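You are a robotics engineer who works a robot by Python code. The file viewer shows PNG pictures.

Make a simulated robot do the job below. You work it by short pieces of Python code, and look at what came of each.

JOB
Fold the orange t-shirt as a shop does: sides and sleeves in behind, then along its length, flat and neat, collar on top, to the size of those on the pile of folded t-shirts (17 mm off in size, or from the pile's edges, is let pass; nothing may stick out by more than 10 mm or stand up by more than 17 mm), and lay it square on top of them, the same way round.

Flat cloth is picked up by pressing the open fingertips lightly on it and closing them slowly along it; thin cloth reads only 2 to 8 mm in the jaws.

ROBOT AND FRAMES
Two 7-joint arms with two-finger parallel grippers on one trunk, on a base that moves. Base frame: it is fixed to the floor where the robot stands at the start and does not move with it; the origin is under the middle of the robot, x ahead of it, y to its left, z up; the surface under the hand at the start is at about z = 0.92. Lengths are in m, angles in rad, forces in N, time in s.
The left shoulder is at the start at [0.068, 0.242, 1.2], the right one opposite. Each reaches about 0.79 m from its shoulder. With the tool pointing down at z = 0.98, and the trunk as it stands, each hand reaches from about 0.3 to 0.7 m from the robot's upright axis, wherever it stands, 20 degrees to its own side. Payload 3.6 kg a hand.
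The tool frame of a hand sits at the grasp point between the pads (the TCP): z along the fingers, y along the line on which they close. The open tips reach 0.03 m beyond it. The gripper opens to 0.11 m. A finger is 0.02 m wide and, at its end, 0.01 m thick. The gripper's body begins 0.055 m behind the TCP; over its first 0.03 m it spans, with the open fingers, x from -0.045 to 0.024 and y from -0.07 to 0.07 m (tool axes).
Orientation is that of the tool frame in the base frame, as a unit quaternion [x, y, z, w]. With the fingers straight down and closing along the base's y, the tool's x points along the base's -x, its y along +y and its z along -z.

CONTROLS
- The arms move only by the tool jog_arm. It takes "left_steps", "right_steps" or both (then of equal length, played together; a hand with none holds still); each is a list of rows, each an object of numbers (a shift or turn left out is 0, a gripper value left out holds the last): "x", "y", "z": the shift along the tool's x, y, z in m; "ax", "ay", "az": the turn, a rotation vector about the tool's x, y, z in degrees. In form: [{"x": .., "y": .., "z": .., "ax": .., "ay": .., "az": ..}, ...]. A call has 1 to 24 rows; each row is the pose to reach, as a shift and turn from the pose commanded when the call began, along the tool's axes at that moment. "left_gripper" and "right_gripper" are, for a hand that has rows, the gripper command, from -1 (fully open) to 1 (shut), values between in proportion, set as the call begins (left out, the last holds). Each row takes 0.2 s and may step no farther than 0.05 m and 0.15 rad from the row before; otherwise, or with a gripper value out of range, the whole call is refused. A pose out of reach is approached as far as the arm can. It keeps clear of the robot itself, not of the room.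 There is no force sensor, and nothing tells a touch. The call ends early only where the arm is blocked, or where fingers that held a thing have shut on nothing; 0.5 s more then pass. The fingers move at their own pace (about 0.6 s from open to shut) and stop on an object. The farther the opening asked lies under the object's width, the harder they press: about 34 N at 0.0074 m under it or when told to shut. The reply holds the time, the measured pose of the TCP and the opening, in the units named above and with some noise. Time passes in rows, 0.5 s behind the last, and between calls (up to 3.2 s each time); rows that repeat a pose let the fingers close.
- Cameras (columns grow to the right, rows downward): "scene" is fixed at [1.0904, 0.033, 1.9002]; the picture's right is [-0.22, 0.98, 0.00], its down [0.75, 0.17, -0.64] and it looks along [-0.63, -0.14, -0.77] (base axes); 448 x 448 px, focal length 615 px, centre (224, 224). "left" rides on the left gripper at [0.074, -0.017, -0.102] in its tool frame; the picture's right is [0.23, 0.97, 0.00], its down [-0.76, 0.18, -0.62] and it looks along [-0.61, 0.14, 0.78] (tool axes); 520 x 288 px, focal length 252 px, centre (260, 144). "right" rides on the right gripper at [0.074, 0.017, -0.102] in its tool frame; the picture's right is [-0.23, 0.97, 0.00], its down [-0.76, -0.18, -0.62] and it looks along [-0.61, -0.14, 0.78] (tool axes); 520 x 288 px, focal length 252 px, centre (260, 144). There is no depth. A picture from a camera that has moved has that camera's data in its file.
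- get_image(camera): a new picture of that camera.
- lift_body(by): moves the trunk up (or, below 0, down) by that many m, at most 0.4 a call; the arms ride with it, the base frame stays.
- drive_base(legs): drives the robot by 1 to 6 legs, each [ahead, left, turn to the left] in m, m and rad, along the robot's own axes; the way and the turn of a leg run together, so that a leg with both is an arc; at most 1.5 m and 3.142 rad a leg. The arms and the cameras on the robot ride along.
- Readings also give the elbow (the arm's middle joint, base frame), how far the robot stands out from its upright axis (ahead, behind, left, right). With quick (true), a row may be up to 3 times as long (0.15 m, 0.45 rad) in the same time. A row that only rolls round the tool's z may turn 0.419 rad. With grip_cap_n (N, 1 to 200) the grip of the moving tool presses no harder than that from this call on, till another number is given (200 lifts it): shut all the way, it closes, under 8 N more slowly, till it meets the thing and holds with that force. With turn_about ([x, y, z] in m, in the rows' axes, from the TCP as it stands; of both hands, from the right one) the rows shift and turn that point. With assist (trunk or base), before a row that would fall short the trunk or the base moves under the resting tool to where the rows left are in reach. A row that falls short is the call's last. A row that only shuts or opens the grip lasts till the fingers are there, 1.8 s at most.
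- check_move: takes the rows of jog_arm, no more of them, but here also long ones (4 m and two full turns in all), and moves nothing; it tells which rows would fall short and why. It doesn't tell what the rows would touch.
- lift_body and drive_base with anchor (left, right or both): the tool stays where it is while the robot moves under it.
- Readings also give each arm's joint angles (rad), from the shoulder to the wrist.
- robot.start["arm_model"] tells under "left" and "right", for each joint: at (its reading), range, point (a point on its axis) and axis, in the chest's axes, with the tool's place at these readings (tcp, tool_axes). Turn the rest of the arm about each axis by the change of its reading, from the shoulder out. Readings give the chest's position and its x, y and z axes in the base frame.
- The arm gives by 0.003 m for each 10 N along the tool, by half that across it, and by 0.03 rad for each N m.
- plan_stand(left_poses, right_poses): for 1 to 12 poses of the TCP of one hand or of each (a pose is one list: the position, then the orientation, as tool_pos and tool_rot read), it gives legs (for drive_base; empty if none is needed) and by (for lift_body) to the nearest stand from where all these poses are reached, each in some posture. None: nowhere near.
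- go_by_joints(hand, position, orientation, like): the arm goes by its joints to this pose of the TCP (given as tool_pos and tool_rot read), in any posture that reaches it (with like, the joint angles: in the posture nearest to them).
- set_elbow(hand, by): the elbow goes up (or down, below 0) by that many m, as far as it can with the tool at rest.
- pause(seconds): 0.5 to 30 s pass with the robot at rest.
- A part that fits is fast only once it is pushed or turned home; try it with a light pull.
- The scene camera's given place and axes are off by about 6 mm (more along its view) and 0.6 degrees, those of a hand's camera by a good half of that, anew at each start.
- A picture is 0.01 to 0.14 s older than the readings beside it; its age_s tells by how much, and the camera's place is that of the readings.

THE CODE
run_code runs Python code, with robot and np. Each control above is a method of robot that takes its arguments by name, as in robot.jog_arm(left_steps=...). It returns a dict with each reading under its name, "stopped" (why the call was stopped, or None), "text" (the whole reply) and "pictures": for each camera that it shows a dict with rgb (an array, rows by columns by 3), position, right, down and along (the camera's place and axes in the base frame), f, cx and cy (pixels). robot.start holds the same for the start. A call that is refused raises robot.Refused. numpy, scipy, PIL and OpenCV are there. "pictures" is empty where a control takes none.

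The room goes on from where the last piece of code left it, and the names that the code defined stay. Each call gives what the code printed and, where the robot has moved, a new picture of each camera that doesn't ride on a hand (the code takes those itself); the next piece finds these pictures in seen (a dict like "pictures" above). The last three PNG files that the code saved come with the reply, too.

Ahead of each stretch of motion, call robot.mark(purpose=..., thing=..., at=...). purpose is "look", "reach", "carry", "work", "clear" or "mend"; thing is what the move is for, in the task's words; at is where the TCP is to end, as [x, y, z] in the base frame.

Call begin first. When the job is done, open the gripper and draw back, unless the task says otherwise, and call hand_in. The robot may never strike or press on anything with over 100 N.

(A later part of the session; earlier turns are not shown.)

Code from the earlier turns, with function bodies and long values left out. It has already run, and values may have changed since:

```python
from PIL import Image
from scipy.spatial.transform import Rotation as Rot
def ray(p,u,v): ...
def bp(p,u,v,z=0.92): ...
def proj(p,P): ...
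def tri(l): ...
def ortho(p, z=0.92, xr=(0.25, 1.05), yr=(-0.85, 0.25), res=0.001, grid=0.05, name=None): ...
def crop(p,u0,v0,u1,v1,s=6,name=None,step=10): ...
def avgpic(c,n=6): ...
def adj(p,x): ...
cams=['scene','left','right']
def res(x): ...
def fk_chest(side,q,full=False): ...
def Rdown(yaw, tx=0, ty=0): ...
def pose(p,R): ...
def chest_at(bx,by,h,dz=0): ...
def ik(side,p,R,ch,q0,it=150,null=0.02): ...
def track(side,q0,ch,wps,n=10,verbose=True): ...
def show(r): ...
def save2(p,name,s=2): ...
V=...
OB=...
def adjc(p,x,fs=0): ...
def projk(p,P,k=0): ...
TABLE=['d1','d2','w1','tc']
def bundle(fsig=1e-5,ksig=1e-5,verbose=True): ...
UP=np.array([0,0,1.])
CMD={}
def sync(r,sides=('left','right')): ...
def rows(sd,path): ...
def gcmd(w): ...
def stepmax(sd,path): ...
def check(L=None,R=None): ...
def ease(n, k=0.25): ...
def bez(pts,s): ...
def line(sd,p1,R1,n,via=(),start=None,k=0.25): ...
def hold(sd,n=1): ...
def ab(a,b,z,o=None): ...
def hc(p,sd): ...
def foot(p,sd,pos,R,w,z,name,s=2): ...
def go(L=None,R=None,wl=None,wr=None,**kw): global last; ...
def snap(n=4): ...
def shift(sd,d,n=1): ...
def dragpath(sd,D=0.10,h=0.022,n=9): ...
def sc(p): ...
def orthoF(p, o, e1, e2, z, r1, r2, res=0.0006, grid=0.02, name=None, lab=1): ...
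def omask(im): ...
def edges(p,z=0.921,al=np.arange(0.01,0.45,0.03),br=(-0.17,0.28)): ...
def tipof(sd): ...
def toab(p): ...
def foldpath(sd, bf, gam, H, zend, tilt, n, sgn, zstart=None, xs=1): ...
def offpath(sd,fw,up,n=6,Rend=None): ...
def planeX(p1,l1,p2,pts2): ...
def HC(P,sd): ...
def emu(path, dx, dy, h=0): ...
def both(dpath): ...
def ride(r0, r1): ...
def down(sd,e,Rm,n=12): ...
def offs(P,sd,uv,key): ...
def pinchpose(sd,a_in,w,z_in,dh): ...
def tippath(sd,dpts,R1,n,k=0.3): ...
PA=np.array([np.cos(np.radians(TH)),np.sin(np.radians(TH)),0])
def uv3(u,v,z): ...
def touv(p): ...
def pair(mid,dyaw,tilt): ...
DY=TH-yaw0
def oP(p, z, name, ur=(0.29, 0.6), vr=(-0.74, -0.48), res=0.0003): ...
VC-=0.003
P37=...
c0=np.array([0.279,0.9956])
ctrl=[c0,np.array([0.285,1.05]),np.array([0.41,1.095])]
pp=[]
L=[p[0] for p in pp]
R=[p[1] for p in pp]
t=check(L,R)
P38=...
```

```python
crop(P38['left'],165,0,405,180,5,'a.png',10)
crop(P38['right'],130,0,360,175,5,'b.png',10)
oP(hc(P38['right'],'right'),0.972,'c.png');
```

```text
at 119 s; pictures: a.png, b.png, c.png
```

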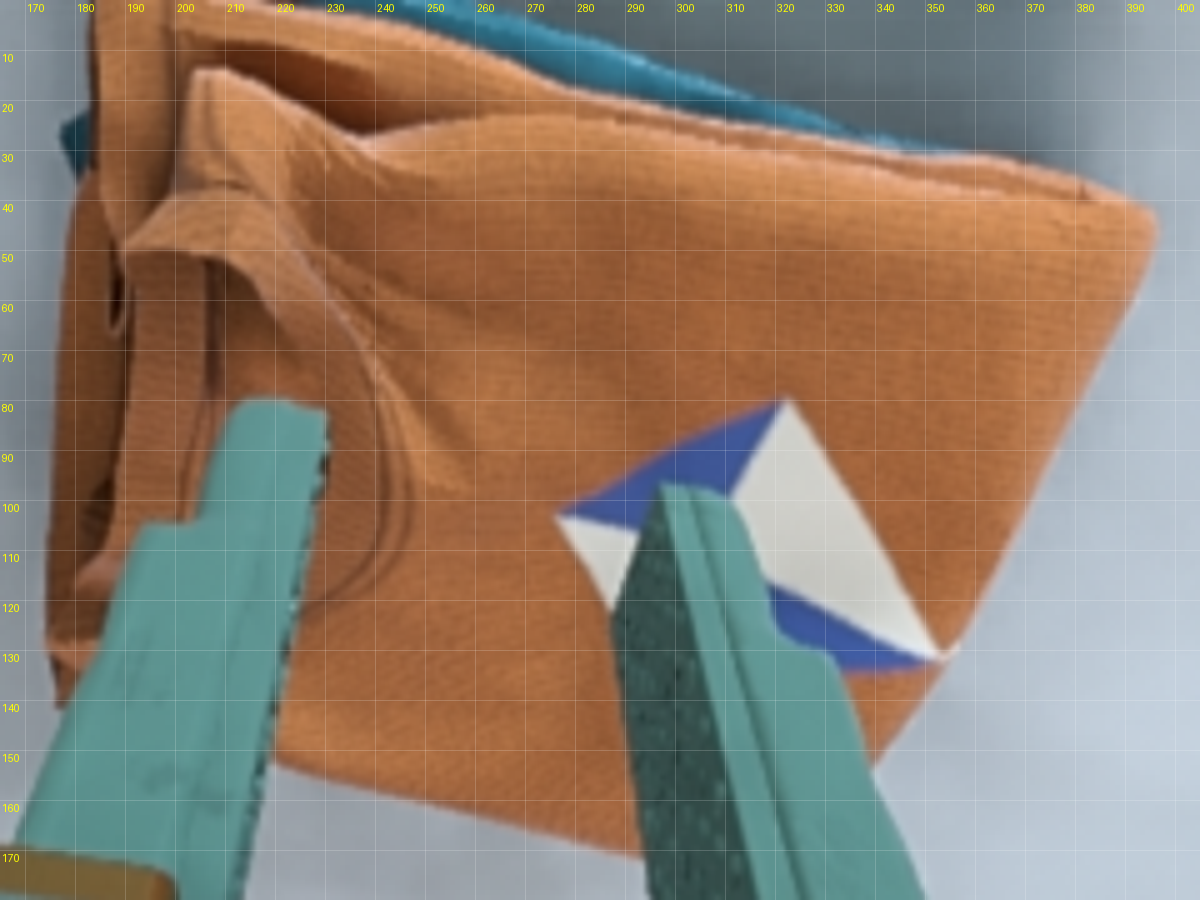

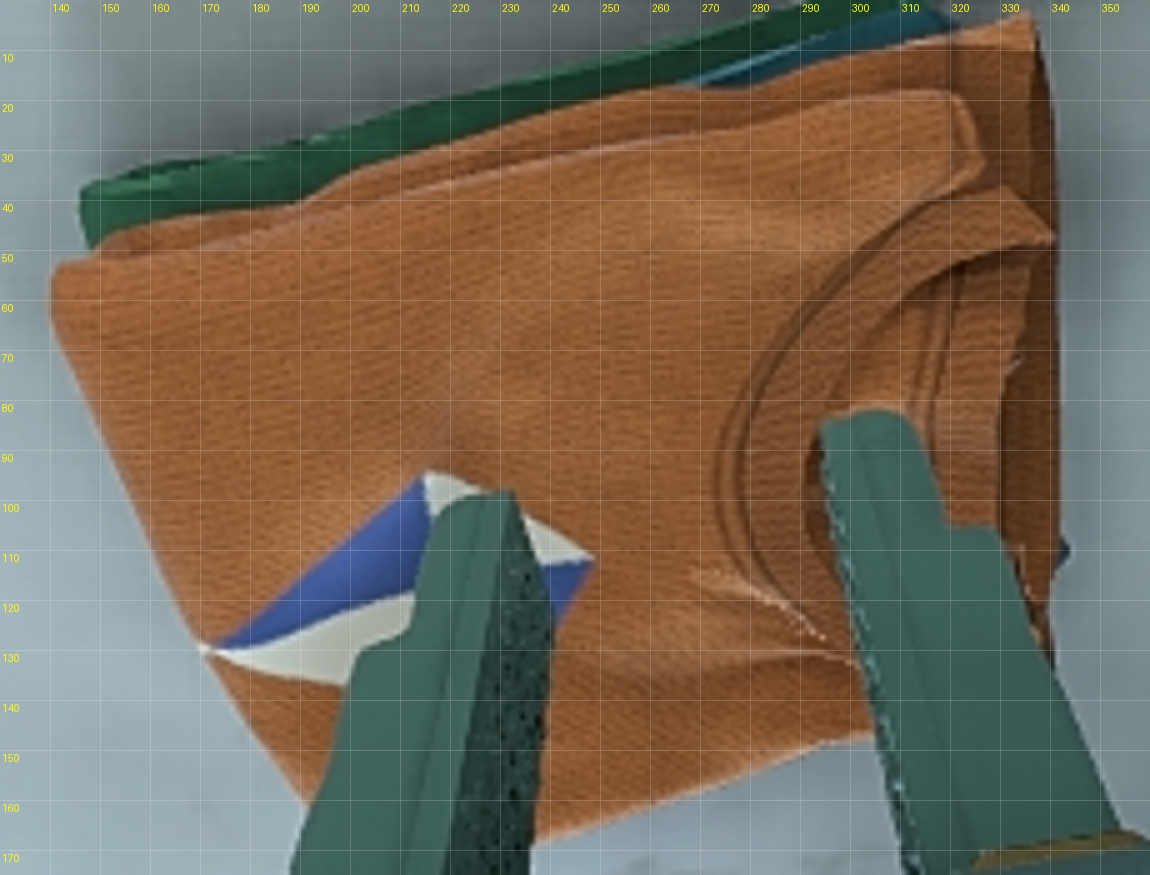

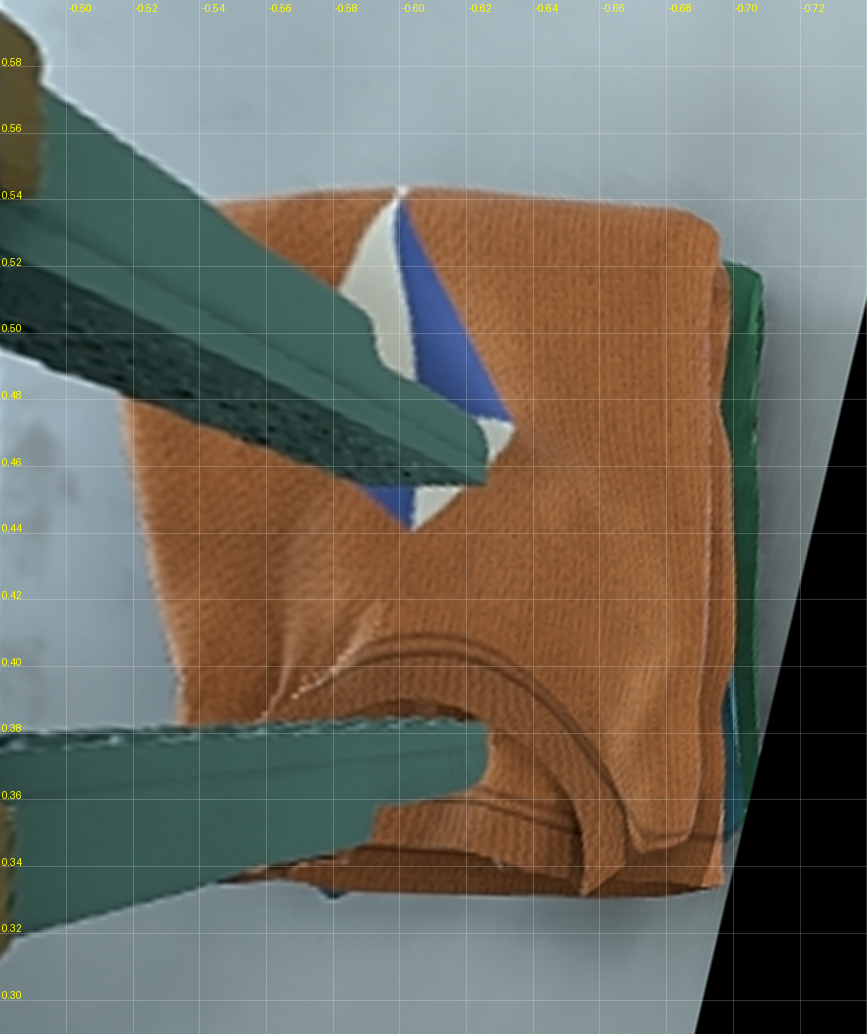

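```python
oP(hc(P38['left'],'left'),0.972,'a.png');
crop(P37['left'],310,45,520,240,5,'b.png',10)
crop(P37['right'],60,60,230,230,6,'c.png',10);
```

```text
at 119 s; pictures: a.png, b.png, c.png
```

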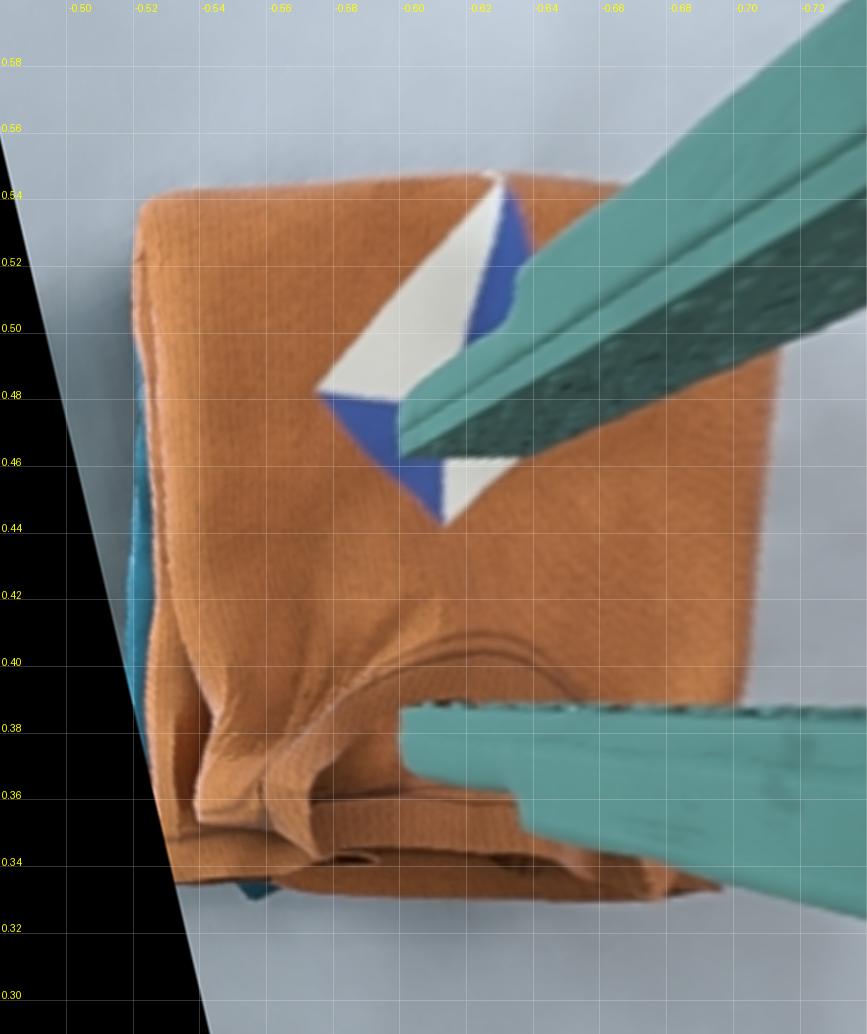

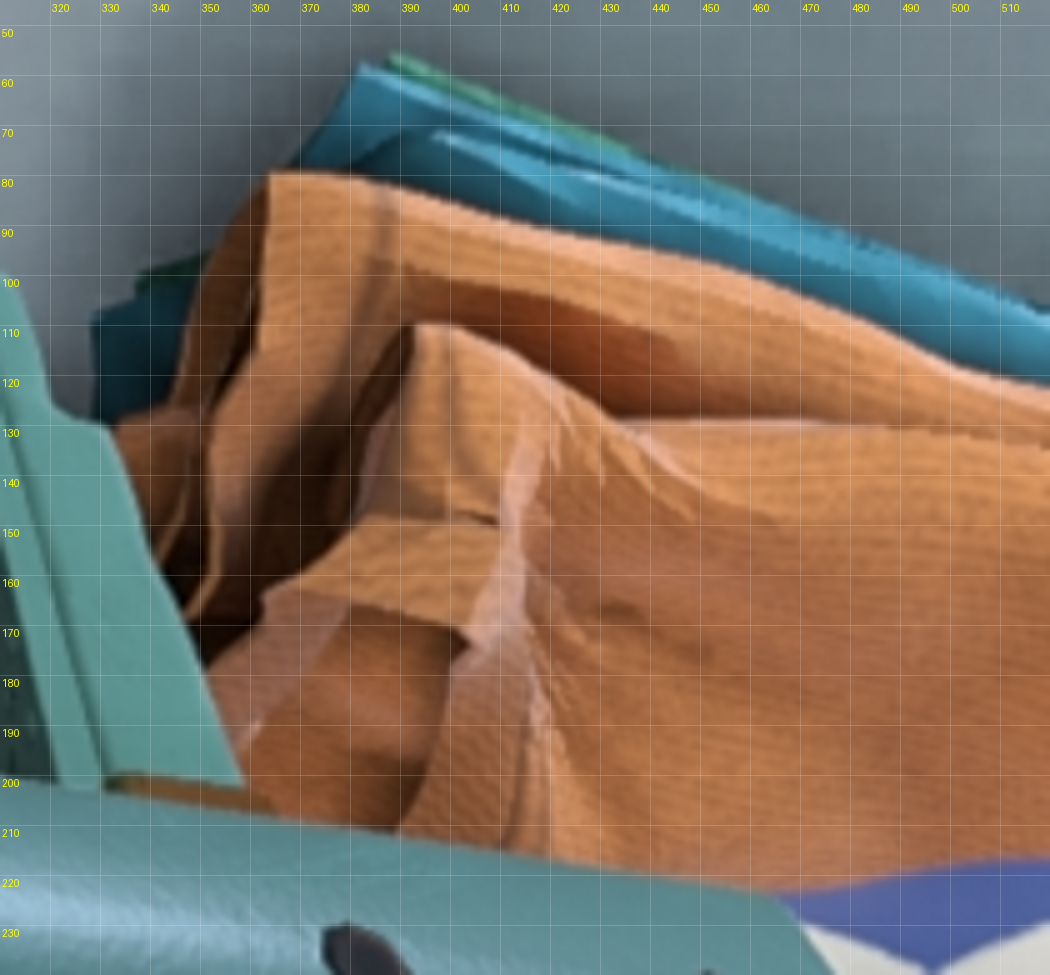

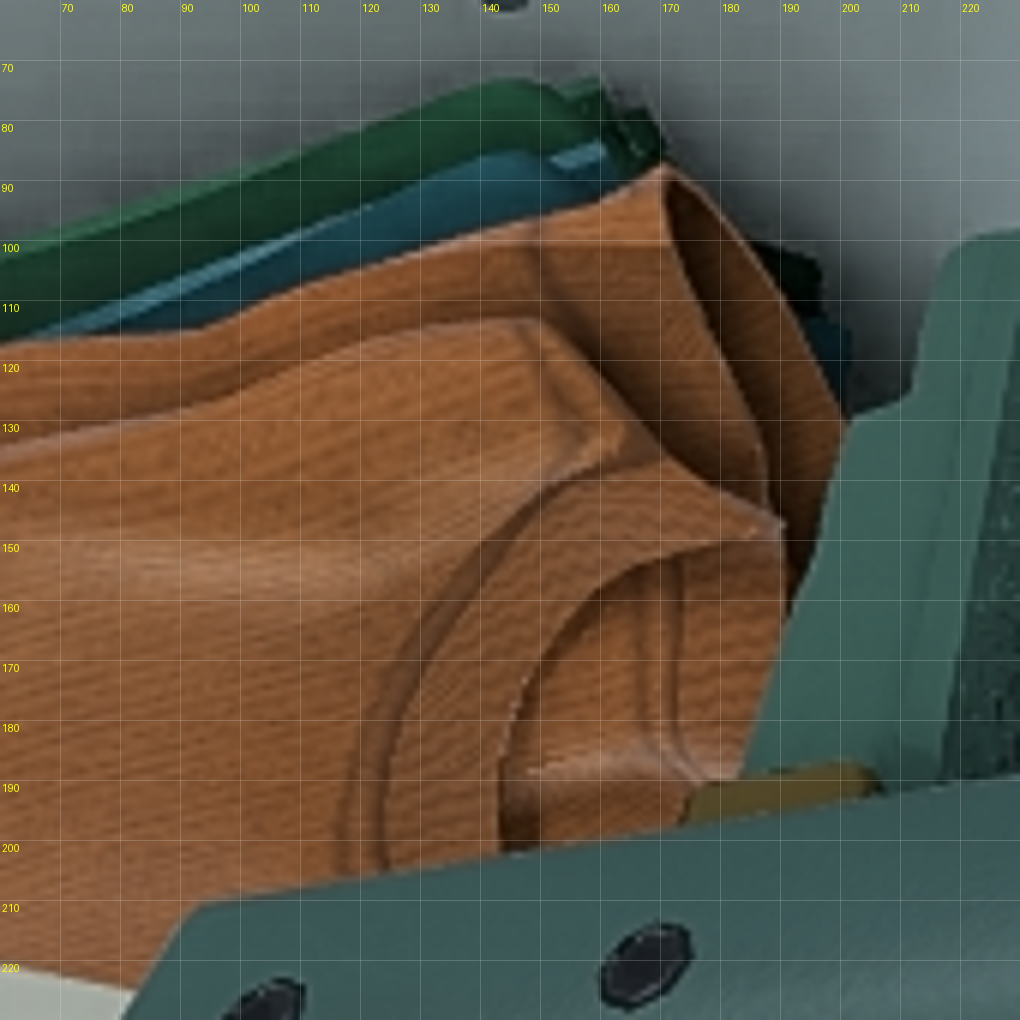

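```python
OB0={k:list(v) for k,v in OB.items()}; V0=dict(V)
V.update({'L37':('left',P37['left'],'LC'),'R37':('right',P37['right'],'RC'),'L38':('left',P38['left'],'LC'),'R38':('right',P38['right'],'RC')})
OB['pcol']+=[('L37',328.3,107.7),('L38',177,25),('R38',344.3,110)]
OB['pcol2']+=[('R37',202,114)]
OB['psh']+=[('L37',382,57.8)]; OB['gsh']+=[('L37',388,56)]
OB['w1']+=[('R37',126.5,5)]; OB['w0']=[('R37',143.5,57),('R1',189,104.3)]; TABLE.append('w0')
OB.update({'o_pl':[('L38',322.3,79.3),('S',5.7,282.2)],'o_pn':[('L38',275.5,103),('R38',249.3,111.7)],'o_pf':[('L38',353.5,131.3),('R38',172.5,130)],
'o_pc':[('L37',497,240.5),('R37',51.5,241.5)],'o_pr':[('R38',215,94.3),('R37',25,223)],
'o_colL':[('L38',189,49),('L37',362.5,164),('S',26,224)],'o_colR':[('R38',341.5,47.7),('R37',190.8,147.3),('L38',179.5,116.5)],
'o_shL':[('L38',204,13.7),('L37',393,109.7),('S',42,235.5)],'o_shR':[('R38',321,18.5),('R37',149.5,113)],
'o_hemL':[('L37',363.8,79.3),('S',50,231)],'o_hemR':[('R38',336,2.3),('R37',170.7,87.3),('L38',176,141.5)],'o_foldL':[('L38',396,44),('S',27,313)]})
xb2,CB2,XB2=bundle(verbose=False)
for k in OB:
    if k.startswith('o_') or k in('pcol','pcol2','psh','gsh','pstar','pctr','w0','w1'): print(k,touv(XB2[k]).round(4),[(c,*(proj(CB2[c],XB2[k])-[u,v]).round(1).tolist()) for c,u,v in OB[k] if c not in('R0','R1','L1','R2')])
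```

```text
cost 59.0 table 0.9187 0.0019 f [ 0.  0. -0.] k [-0.  0. -0.] gap 0.0011
w1 [ 0.3472 -0.7417  0.9188] [('R37', -0.0, -0.0)]
pcol [ 0.3253 -0.5595  0.9487] [('S', 0.4, 0.3), ('L37', -0.1, -0.3), ('L38', 0.6, 0.2), ('R38', 0.8, 0.4)]
pcol2 [ 0.3254 -0.6589  0.9479] [('R37', -0.1, 0.1)]
psh [ 0.3448 -0.5167  0.9437] [('S', 0.9, 0.6), ('L37', -0.0, 0.2)]
gsh [ 0.3548 -0.5189  0.9226] [('S', -0.4, -0.0), ('L37', 0.4, 0.2)]
pstar [ 0.4754 -0.5627  0.9562] [('S', -0.3, -0.2)]
pctr [ 0.4716 -0.6067  0.9537] []
w0 [ 0.3538 -0.7064  0.9188] [('R37', 0.0, -0.1)]
o_pl [ 0.4769 -0.5651  0.9887] [('L38', -0.0, 0.3), ('S', 0.6, 0.1)]
o_pn [ 0.441  -0.6058  0.9804] [('L38', 0.5, 0.1), ('R38', 0.5, -0.2)]
o_pf [ 0.5315 -0.6116  0.9955] [('L38', -0.1, -0.0), ('R38', -0.1, 0.0)]
o_pc [ 0.4768 -0.6061  0.9797] [('L37', -0.2, -0.2), ('R37', -0.2, 0.3)]
o_pr [ 0.4716 -0.6371  0.9836] [('R38', 0.4, 0.6), ('R37', -0.3, -0.4)]
o_colL [ 0.3479 -0.5629  1.    ] [('L38', -0.7, 1.2), ('L37', 0.6, -0.7), ('S', 0.3, 0.0)]
o_colR [ 0.3363 -0.6526  0.9779] [('R38', -2.4, 2.2), ('R37', 0.9, -1.5), ('L38', -1.7, 1.4)]
o_shL [ 0.3553 -0.5352  0.9772] [('L38', 0.5, -0.6), ('L37', -0.3, 0.4), ('S', 0.1, -0.2)]
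o_shR [ 0.3512 -0.6857  0.976 ] [('R38', -0.2, -0.3), ('R37', 0.2, 0.2)]
o_hemL [ 0.3344 -0.5266  0.9658] [('L37', -0.0, 0.1), ('S', 0.5, 0.1)]
o_hemR [ 0.3338 -0.6946  0.9682] [('R38', 1.3, -1.2), ('R37', -0.7, 0.8), ('L38', 0.7, -1.2)]
o_foldL [ 0.5327 -0.5176  0.9807] [('L38', 0.0, -1.4), ('S', -2.6, -0.2)]
at 119 s; pictures: none, as the robot has not moved
```

```python
def HC2(P,sd):
    groups=sorted(set(v[2] for v in V.values())-{'S'}); j=groups.index('LC' if sd=='left' else 'RC'); i=cams.index(sd)
    return adj(adjc(P[sd],xb2[6*i:6*i+6]),xb2[26+6*j:32+6*j])
for sd in ('left','right'): print(sd,touv(HC2(P38,sd)['position']-hc(P38[sd],sd)['position']).round(4))
RLp,RRp=pair(uv3(0.5,VC,1.0),DY,0)[0][1],pair(uv3(0.5,VC,1.0),DY,0)[1][1]
def tp(sd,u,v,z,tilt=0):
    Rm=(RLp if sd=='left' else RRp)@Rot.from_rotvec([(-1 if sd=='left' else 1)*np.radians(tilt),0,0]).as_matrix()
    return uv3(u,v,z+(0.0013 if sd=='left' else -0.001))-Rm[:,2]*0.03,Rm
eL=tp('left',0.513,-0.549,0.9625); eR=tp('right',0.511,-0.673,0.9625)
L=line('left',eL[0],eL[1],11,via=[eL[0]+UP*0.11,eL[0]+UP*0.04],k=0.35); R=line('right',eR[0],eR[1],11,via=[eR[0]+UP*0.11,eR[0]+UP*0.04],k=0.35)
t=check(L,R)
if 'every row' in t:
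    robot.mark(purpose='work',thing='orange t-shirt, press its fold flat on the pile',at=[float(v) for v in eL[0]])
    r=go(L,R,wl=0.006,wr=0.006)
    P39=snap()
    crop(P39['scene'],0,210,80,345,8,'c.png')
```

```text
left [ 0.0013  0.0014 -0.0008]
right [ 0.0014 -0.0009  0.0017]
L step [0.028 0.   ]
R step [0.028 0.   ]
every row is in reach
t 121.9 | l [0.5815, -0.4727, 0.999] err(mm) [-1.3  1.6  5.2] rot [-0.1 -0.1 -0. ] w 0.0059 | r [0.596, -0.5955, 0.9961] err(mm) [-1.6  1.9  4.6] rot [ 0.4 -0.2  0.1] w 0.0055
at 122 s; pictures: scene, a.png, b.png, c.png
```

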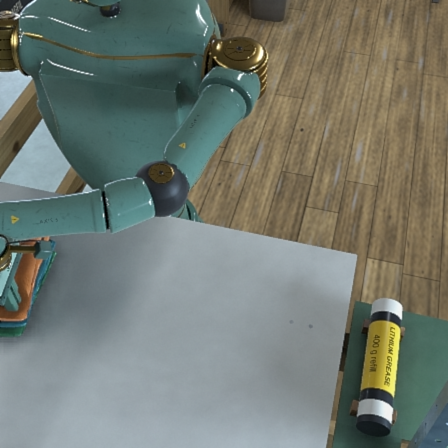

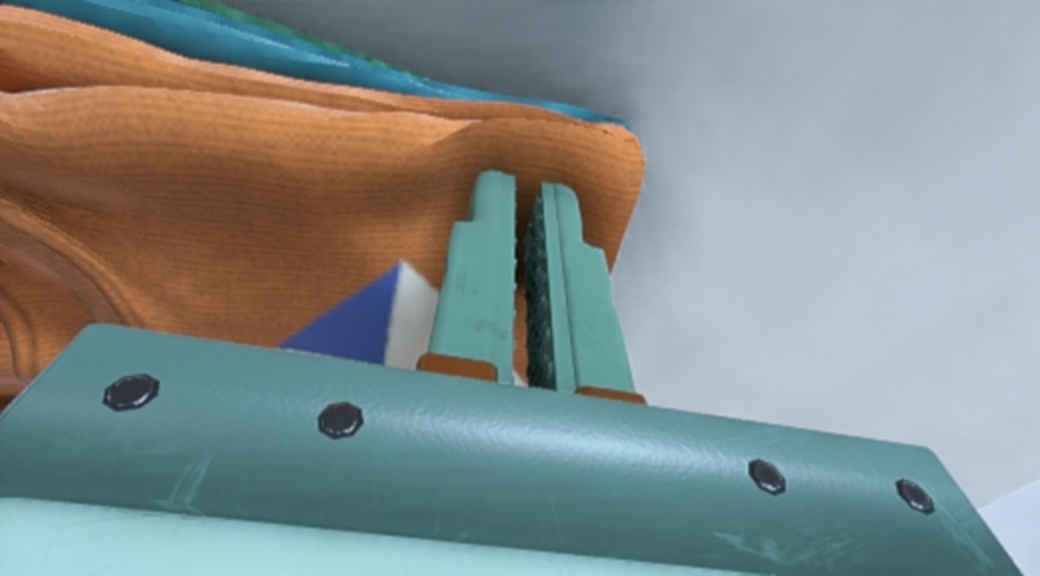

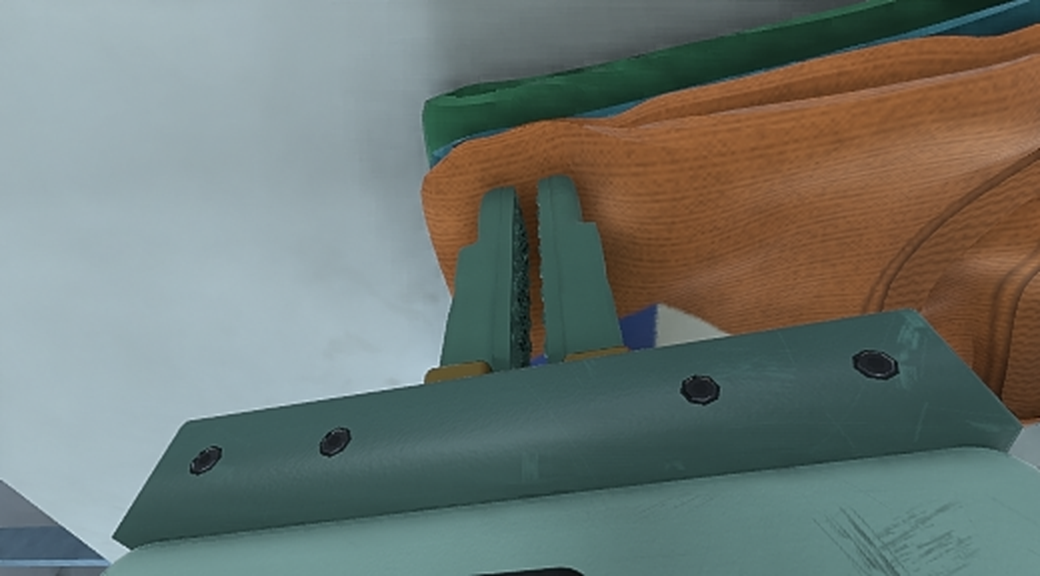

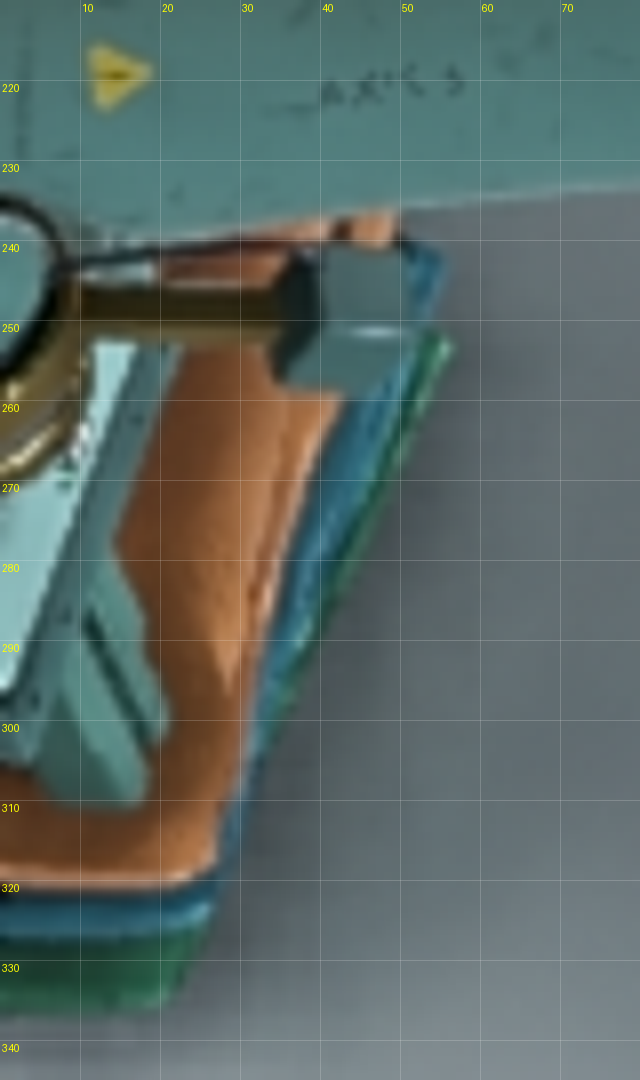

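```python
dp=[UP*0.002,UP*0.0022+PA*0.003,UP*0.0022+PA*0.006,UP*0.0022+PA*0.008]
L,R=both(dp)
robot.mark(purpose='work',thing='orange t-shirt, slide it square with the far edge of the pile',at=[float(v) for v in L[-1][0]+PA*0.008])
r=go(L,R)
P40=snap()
def side2(Pa,Pb,sd,z,name,**kw):
    oP(HC2(Pa,sd),z,'t1.png',**kw); oP(HC2(Pb,sd),z,'t2.png',**kw)
    a,b=Image.open('t1.png'),Image.open('t2.png'); I=Image.new('RGB',(a.width*2+6,a.height)); I.paste(a,(0,0)); I.paste(b,(a.width+6,0)); I.save(name)
side2(P39,P40,'left',0.968,'a.png',vr=(-0.64,-0.50),ur=(0.32,0.58))
side2(P39,P40,'right',0.968,'b.png',vr=(-0.72,-0.58),ur=(0.30,0.58))
crop(P40['scene'],0,210,80,345,8,'c.png');
```

```text
t 123.0 | l [0.587, -0.4719, 0.9994] err(mm) [-3.7  1.3  3.4] rot [-0.2  0.3 -0.1] w 0.0059 | r [0.6018, -0.5954, 0.9964] err(mm) [-3.7  0.9  2.7] rot [ 0.4  0.3 -0.1] w 0.0055
at 123 s; pictures: scene, t2.png, b.png, c.png
```

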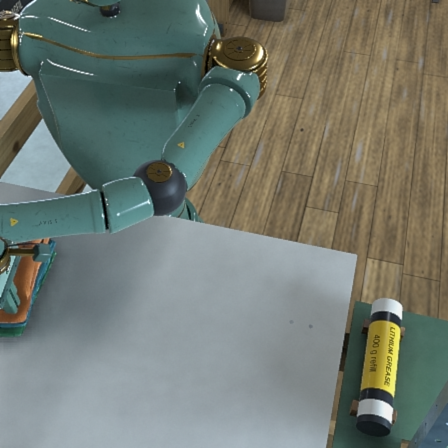

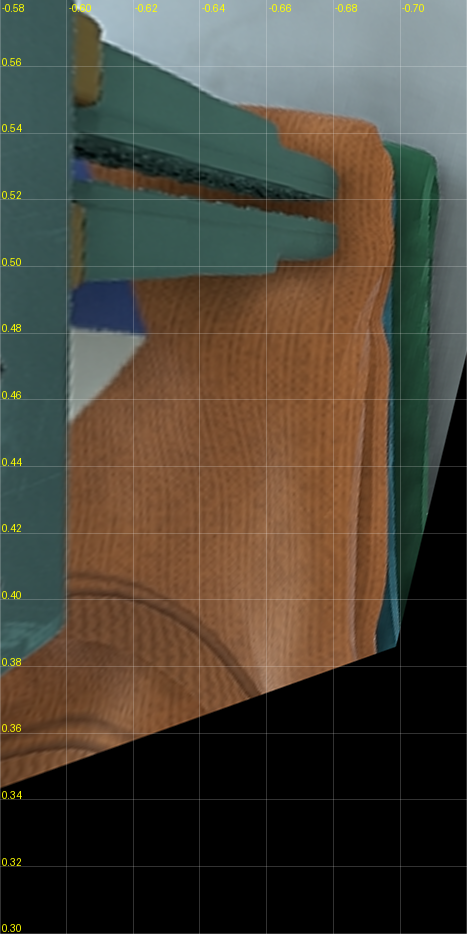

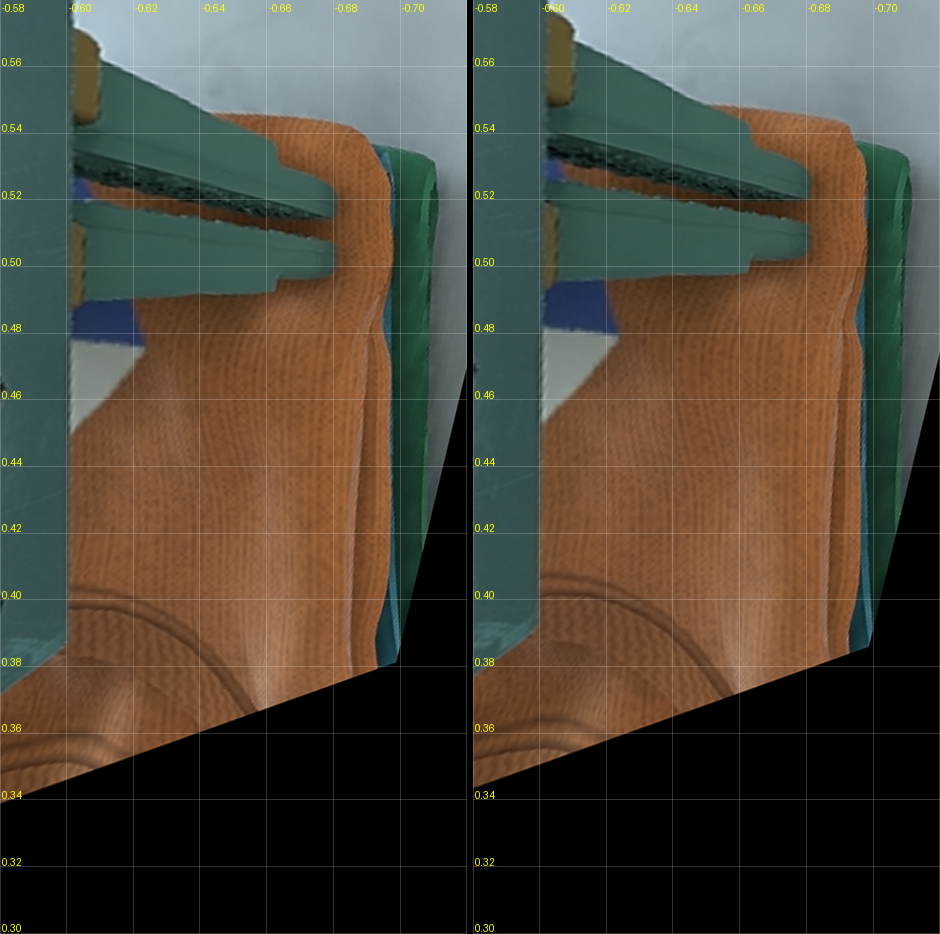

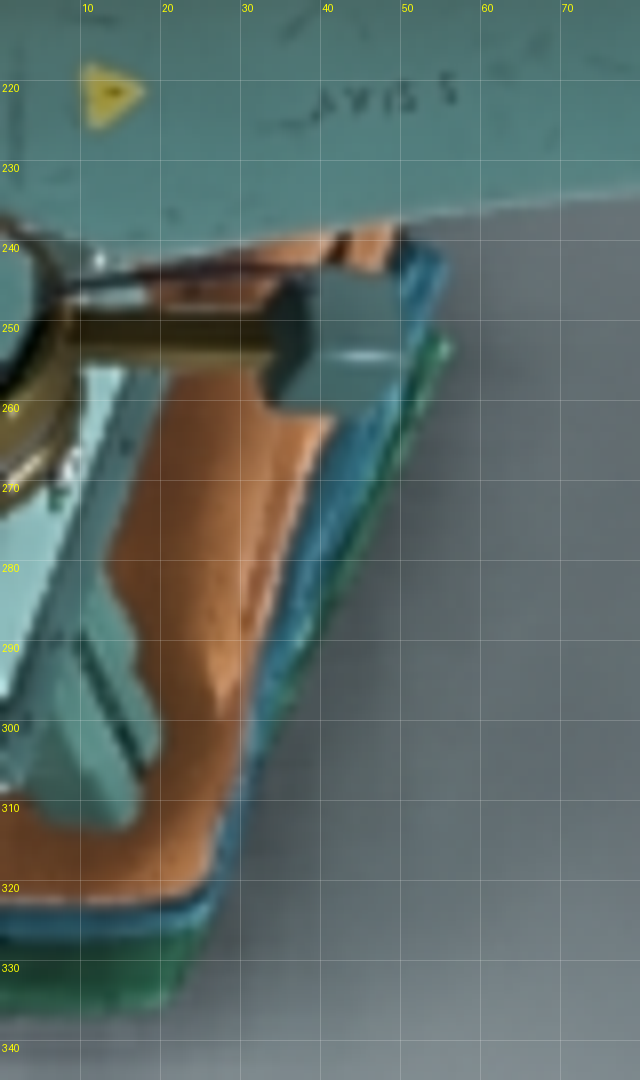

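```python
eL=tp('left',0.445,-0.549,1.085); eR=tp('right',0.443,-0.675,1.085)
L=line('left',eL[0],eL[1],9,via=[CMD['left'][0]+UP*0.08],k=0.35); R=line('right',eR[0],eR[1],9,via=[CMD['right'][0]+UP*0.08],k=0.35)
t=check(L,R)
if 'every row' in t:
    robot.mark(purpose='clear',thing='orange t-shirt, lift off the pressed fold',at=[float(v) for v in eL[0]])
    r=go(L,R)
    P41=snap(6)
    crop(P41['left'],130,0,380,190,4,'a.png',10);crop(P41['right'],150,0,400,190,4,'b.png',10)
    crop(P41['scene'],0,210,80,345,8,'c.png')
```

```text
L step [0.025 0.   ]
R step [0.025 0.   ]
every row is in reach
t 125.2 | l [0.5139, -0.4814, 1.1166] err(mm) [-1.5  2.1  0.3] rot [0.2 0.  0.1] w 0.0059 | r [0.5284, -0.607, 1.1152] err(mm) [-2.1  1.6  1.2] rot [ 0.2 -0.1 -0.1] w 0.0055
at 125 s; pictures: scene, a.png, b.png, c.png
```

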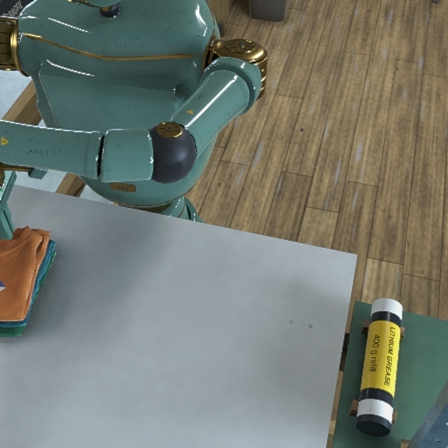

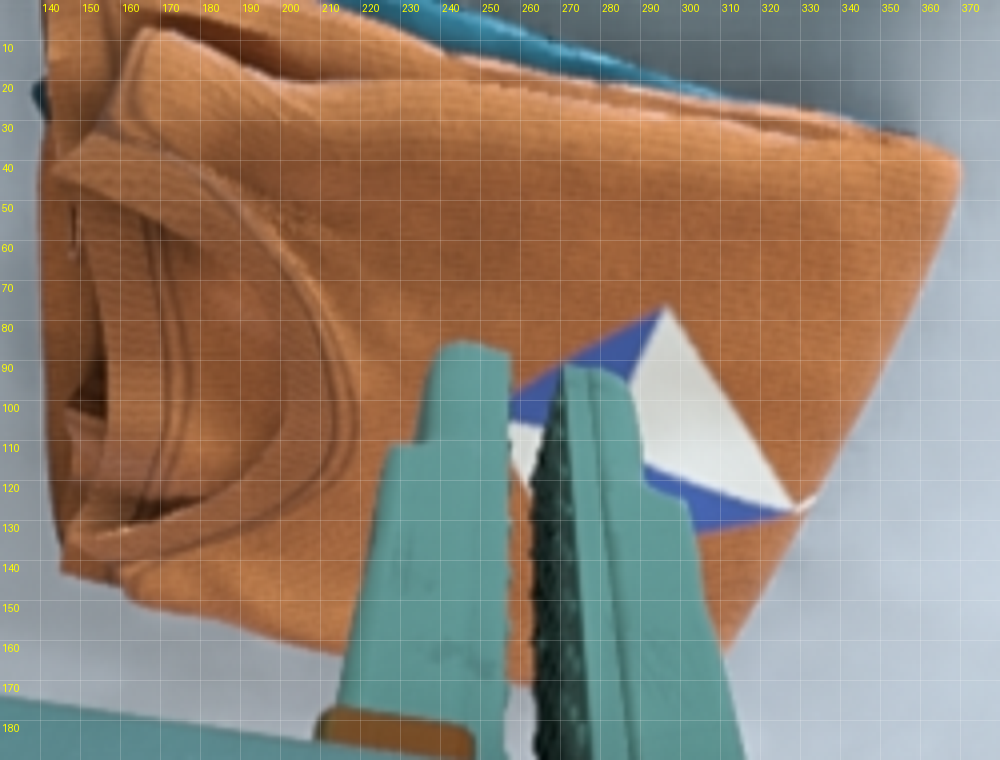

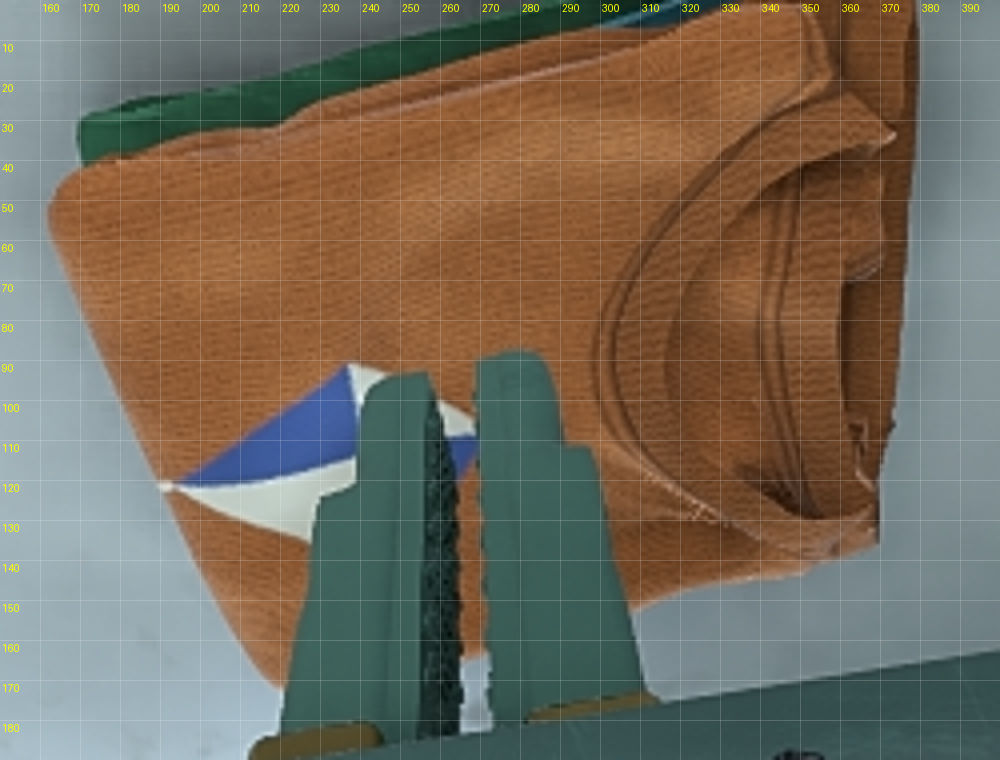

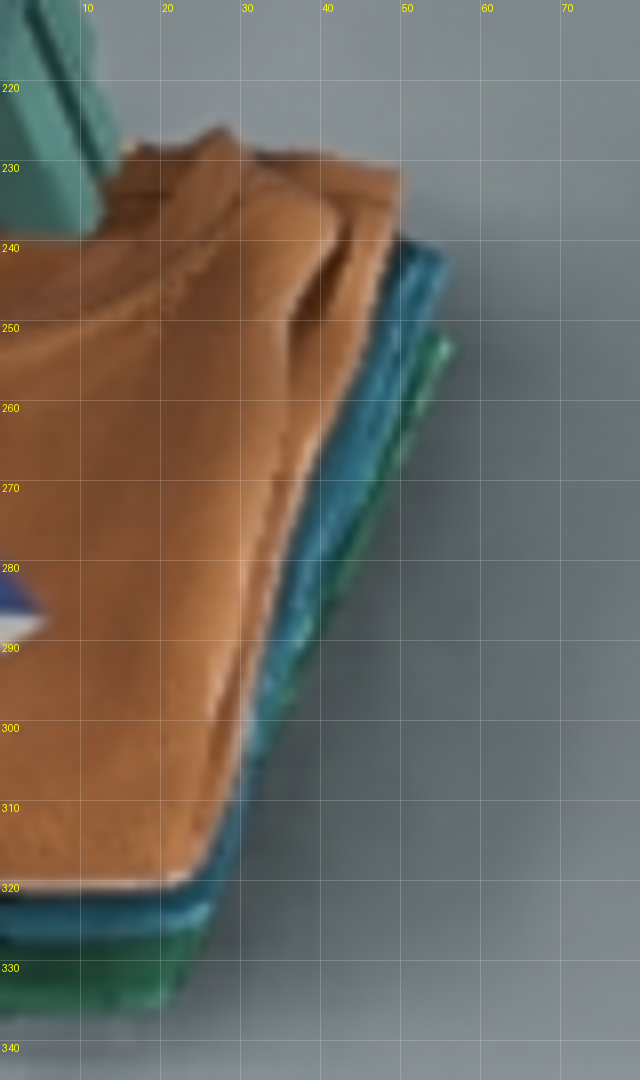

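```python
import inspect
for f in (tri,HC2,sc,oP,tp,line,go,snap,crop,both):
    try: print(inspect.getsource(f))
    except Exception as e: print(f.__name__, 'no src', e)
Lc=HC2(P41,'left'); Rc=HC2(P41,'right'); Sc=sc(P41['scene'])
def T(name,l):
    r=tri(l)
    print(name,r)
T('print far',[(Lc,329,127.5),(Rc,193,121.5)])
T('print left',[(Lc,296.5,76),(Sc,5.8,287.3)])
T('lcollar',[(Lc,142.5,43),(Sc,28,225.5),(Rc,368,127)])
T('lcollar LS',[(Lc,142.5,43),(Sc,28,225.5)])
T('rcollar',[(Rc,374,34),(Lc,148,135)])
T('lshoulder',[(Lc,165.5,7),(Sc,42,236.5)])
```

```text
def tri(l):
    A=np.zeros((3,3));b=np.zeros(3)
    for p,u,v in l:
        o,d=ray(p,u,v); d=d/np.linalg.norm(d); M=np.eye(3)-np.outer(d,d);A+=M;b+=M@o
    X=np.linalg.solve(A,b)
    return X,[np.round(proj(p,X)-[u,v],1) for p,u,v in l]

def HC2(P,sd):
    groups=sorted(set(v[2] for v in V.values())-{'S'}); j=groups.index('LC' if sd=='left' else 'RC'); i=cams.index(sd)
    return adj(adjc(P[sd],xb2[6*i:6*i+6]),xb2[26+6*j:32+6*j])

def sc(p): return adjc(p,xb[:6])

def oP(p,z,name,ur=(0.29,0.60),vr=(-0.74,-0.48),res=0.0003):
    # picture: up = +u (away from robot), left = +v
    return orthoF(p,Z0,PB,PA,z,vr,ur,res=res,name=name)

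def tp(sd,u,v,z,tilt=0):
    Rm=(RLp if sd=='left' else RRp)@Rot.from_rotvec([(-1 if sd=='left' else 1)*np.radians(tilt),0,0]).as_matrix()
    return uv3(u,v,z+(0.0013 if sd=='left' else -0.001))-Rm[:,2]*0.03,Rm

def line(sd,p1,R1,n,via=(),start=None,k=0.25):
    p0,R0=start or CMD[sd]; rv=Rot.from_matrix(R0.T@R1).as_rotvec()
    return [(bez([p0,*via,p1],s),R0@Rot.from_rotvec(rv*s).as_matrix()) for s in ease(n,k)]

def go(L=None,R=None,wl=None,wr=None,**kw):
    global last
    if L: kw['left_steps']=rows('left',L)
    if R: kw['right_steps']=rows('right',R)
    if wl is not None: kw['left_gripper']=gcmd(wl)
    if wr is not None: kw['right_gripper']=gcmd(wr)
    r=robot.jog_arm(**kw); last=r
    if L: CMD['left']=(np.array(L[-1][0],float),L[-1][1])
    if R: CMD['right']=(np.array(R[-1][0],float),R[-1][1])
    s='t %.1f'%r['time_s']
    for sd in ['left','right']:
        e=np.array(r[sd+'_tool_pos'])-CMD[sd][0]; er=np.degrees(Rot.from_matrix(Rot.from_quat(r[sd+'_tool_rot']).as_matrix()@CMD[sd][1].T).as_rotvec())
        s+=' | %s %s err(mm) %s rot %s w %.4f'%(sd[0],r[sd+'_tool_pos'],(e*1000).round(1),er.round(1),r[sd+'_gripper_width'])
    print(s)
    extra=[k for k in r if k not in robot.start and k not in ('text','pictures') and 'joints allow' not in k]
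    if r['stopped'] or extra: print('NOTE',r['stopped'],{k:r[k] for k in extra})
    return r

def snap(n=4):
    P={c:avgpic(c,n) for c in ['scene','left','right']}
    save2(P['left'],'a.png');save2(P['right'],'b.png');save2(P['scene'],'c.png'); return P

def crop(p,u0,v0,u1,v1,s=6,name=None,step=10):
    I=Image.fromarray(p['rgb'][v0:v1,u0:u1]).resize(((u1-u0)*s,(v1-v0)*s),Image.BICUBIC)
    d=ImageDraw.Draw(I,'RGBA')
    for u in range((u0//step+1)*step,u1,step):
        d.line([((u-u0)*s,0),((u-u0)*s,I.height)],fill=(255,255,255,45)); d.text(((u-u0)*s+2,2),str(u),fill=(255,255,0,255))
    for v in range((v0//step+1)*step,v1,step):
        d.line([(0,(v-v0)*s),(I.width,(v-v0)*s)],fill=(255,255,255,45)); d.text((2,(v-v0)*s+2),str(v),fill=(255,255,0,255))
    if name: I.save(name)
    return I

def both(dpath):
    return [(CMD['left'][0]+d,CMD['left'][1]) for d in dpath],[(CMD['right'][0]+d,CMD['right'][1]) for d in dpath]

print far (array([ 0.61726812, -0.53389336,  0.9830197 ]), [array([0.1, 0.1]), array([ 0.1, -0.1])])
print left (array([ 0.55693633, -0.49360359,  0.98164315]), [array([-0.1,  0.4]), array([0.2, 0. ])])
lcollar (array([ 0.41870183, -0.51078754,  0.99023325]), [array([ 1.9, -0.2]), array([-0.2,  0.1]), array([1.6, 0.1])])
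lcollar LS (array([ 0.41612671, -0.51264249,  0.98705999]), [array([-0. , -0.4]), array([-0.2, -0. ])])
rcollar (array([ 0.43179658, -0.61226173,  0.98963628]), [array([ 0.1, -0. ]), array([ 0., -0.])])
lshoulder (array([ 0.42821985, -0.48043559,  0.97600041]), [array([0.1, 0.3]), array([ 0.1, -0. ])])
at 125 s; pictures: none, as the robot has not moved
```

```python
P42=snap(6)
for n,p in [('print far',[0.61726812, -0.53389336,  0.9830197]),('lcollar',[ 0.41870183, -0.51078754,  0.99023325]),('rcollar',[ 0.43179658, -0.61226173,  0.98963628]),('lsh',[ 0.42821985, -0.48043559,  0.97600041])]:
    print(n,touv(np.array(p)))
print(CMD)
```

```text
print far [ 0.53909941 -0.61272659  0.9830197 ]
lcollar [ 0.34550611 -0.56288601  0.99023325]
rcollar [ 0.34470808 -0.66519851  0.98963628]
lsh [ 0.3590553  -0.53410663  0.97600041]
{'left': (array([ 0.51539064, -0.48352713,  1.1163    ]), array([[-1.35715572e-01,  9.90747840e-01,  5.77986573e-17],
       [ 9.90747840e-01,  1.35715572e-01,  9.08024664e-18],
       [-4.47830224e-19,  5.04687213e-17, -1.00000000e+00]])), 'right': (array([ 0.5305093 , -0.60863279,  1.114     ]), array([[ 1.35715572e-01, -9.90747840e-01, -6.55132737e-17],
       [-9.90747840e-01, -1.35715572e-01, -9.13407091e-18],
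       [-2.33417943e-19,  4.30149555e-17, -1.00000000e+00]]))}
at 125 s; pictures: a.png, b.png, c.png
```

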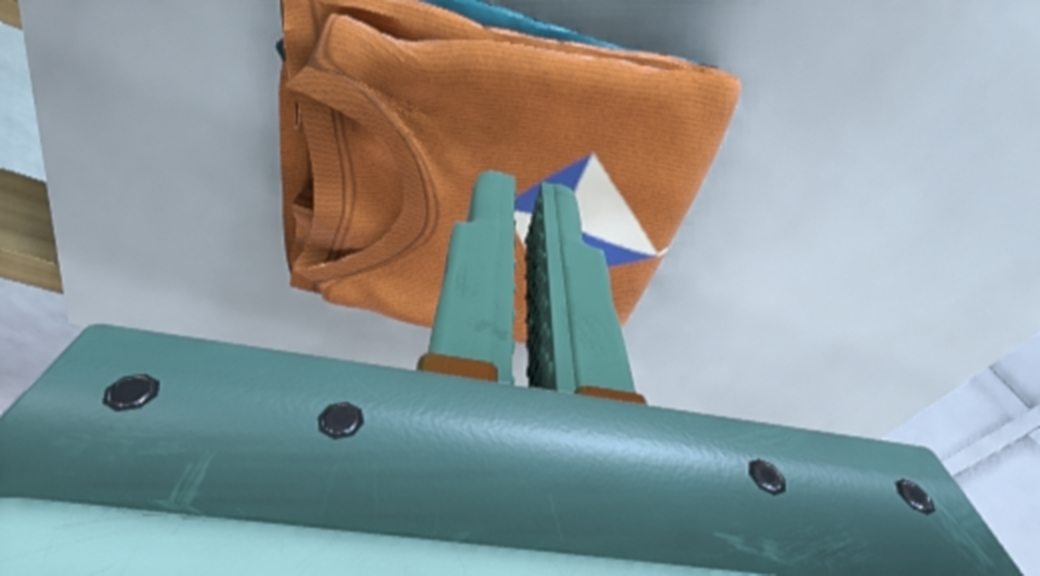

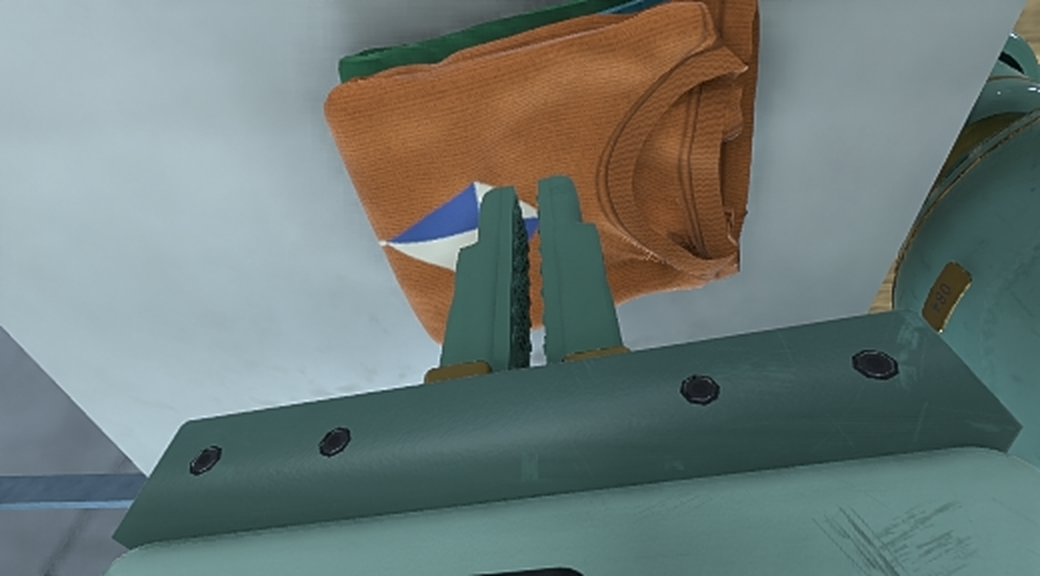

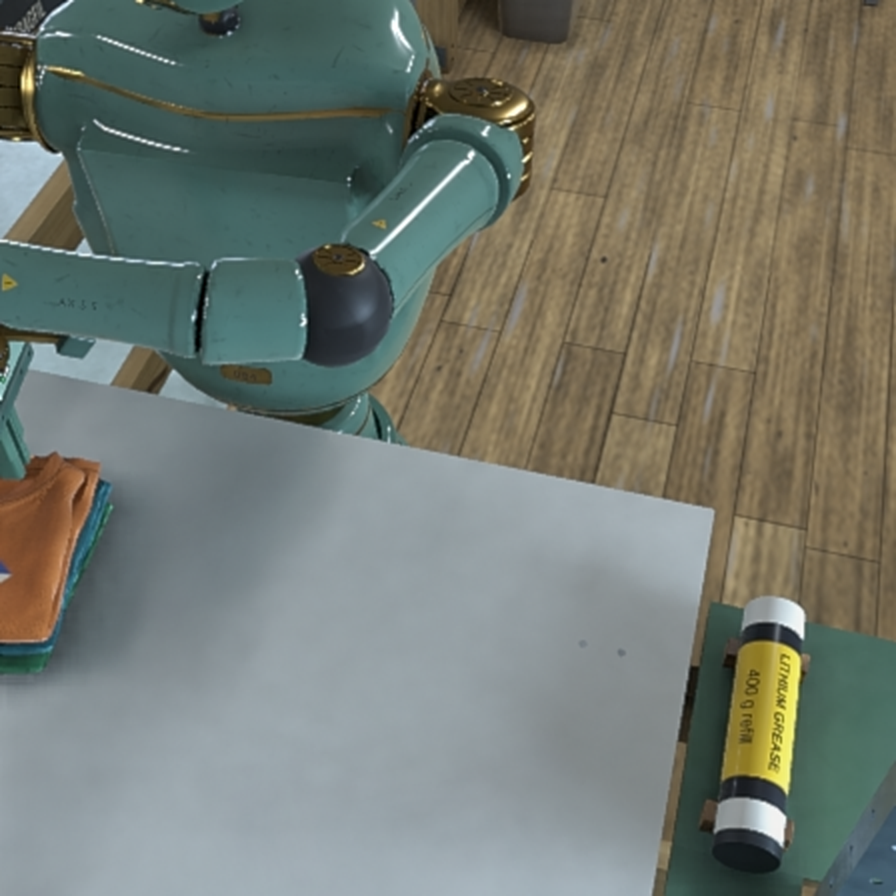

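```python
crop(P42['left'],125,0,245,170,6,'a.png')
crop(P42['right'],285,0,400,160,6,'b.png')
crop(P42['scene'],0,210,80,345,8,'c.png')
```

```text
at 125 s; pictures: a.png, b.png, c.png
```

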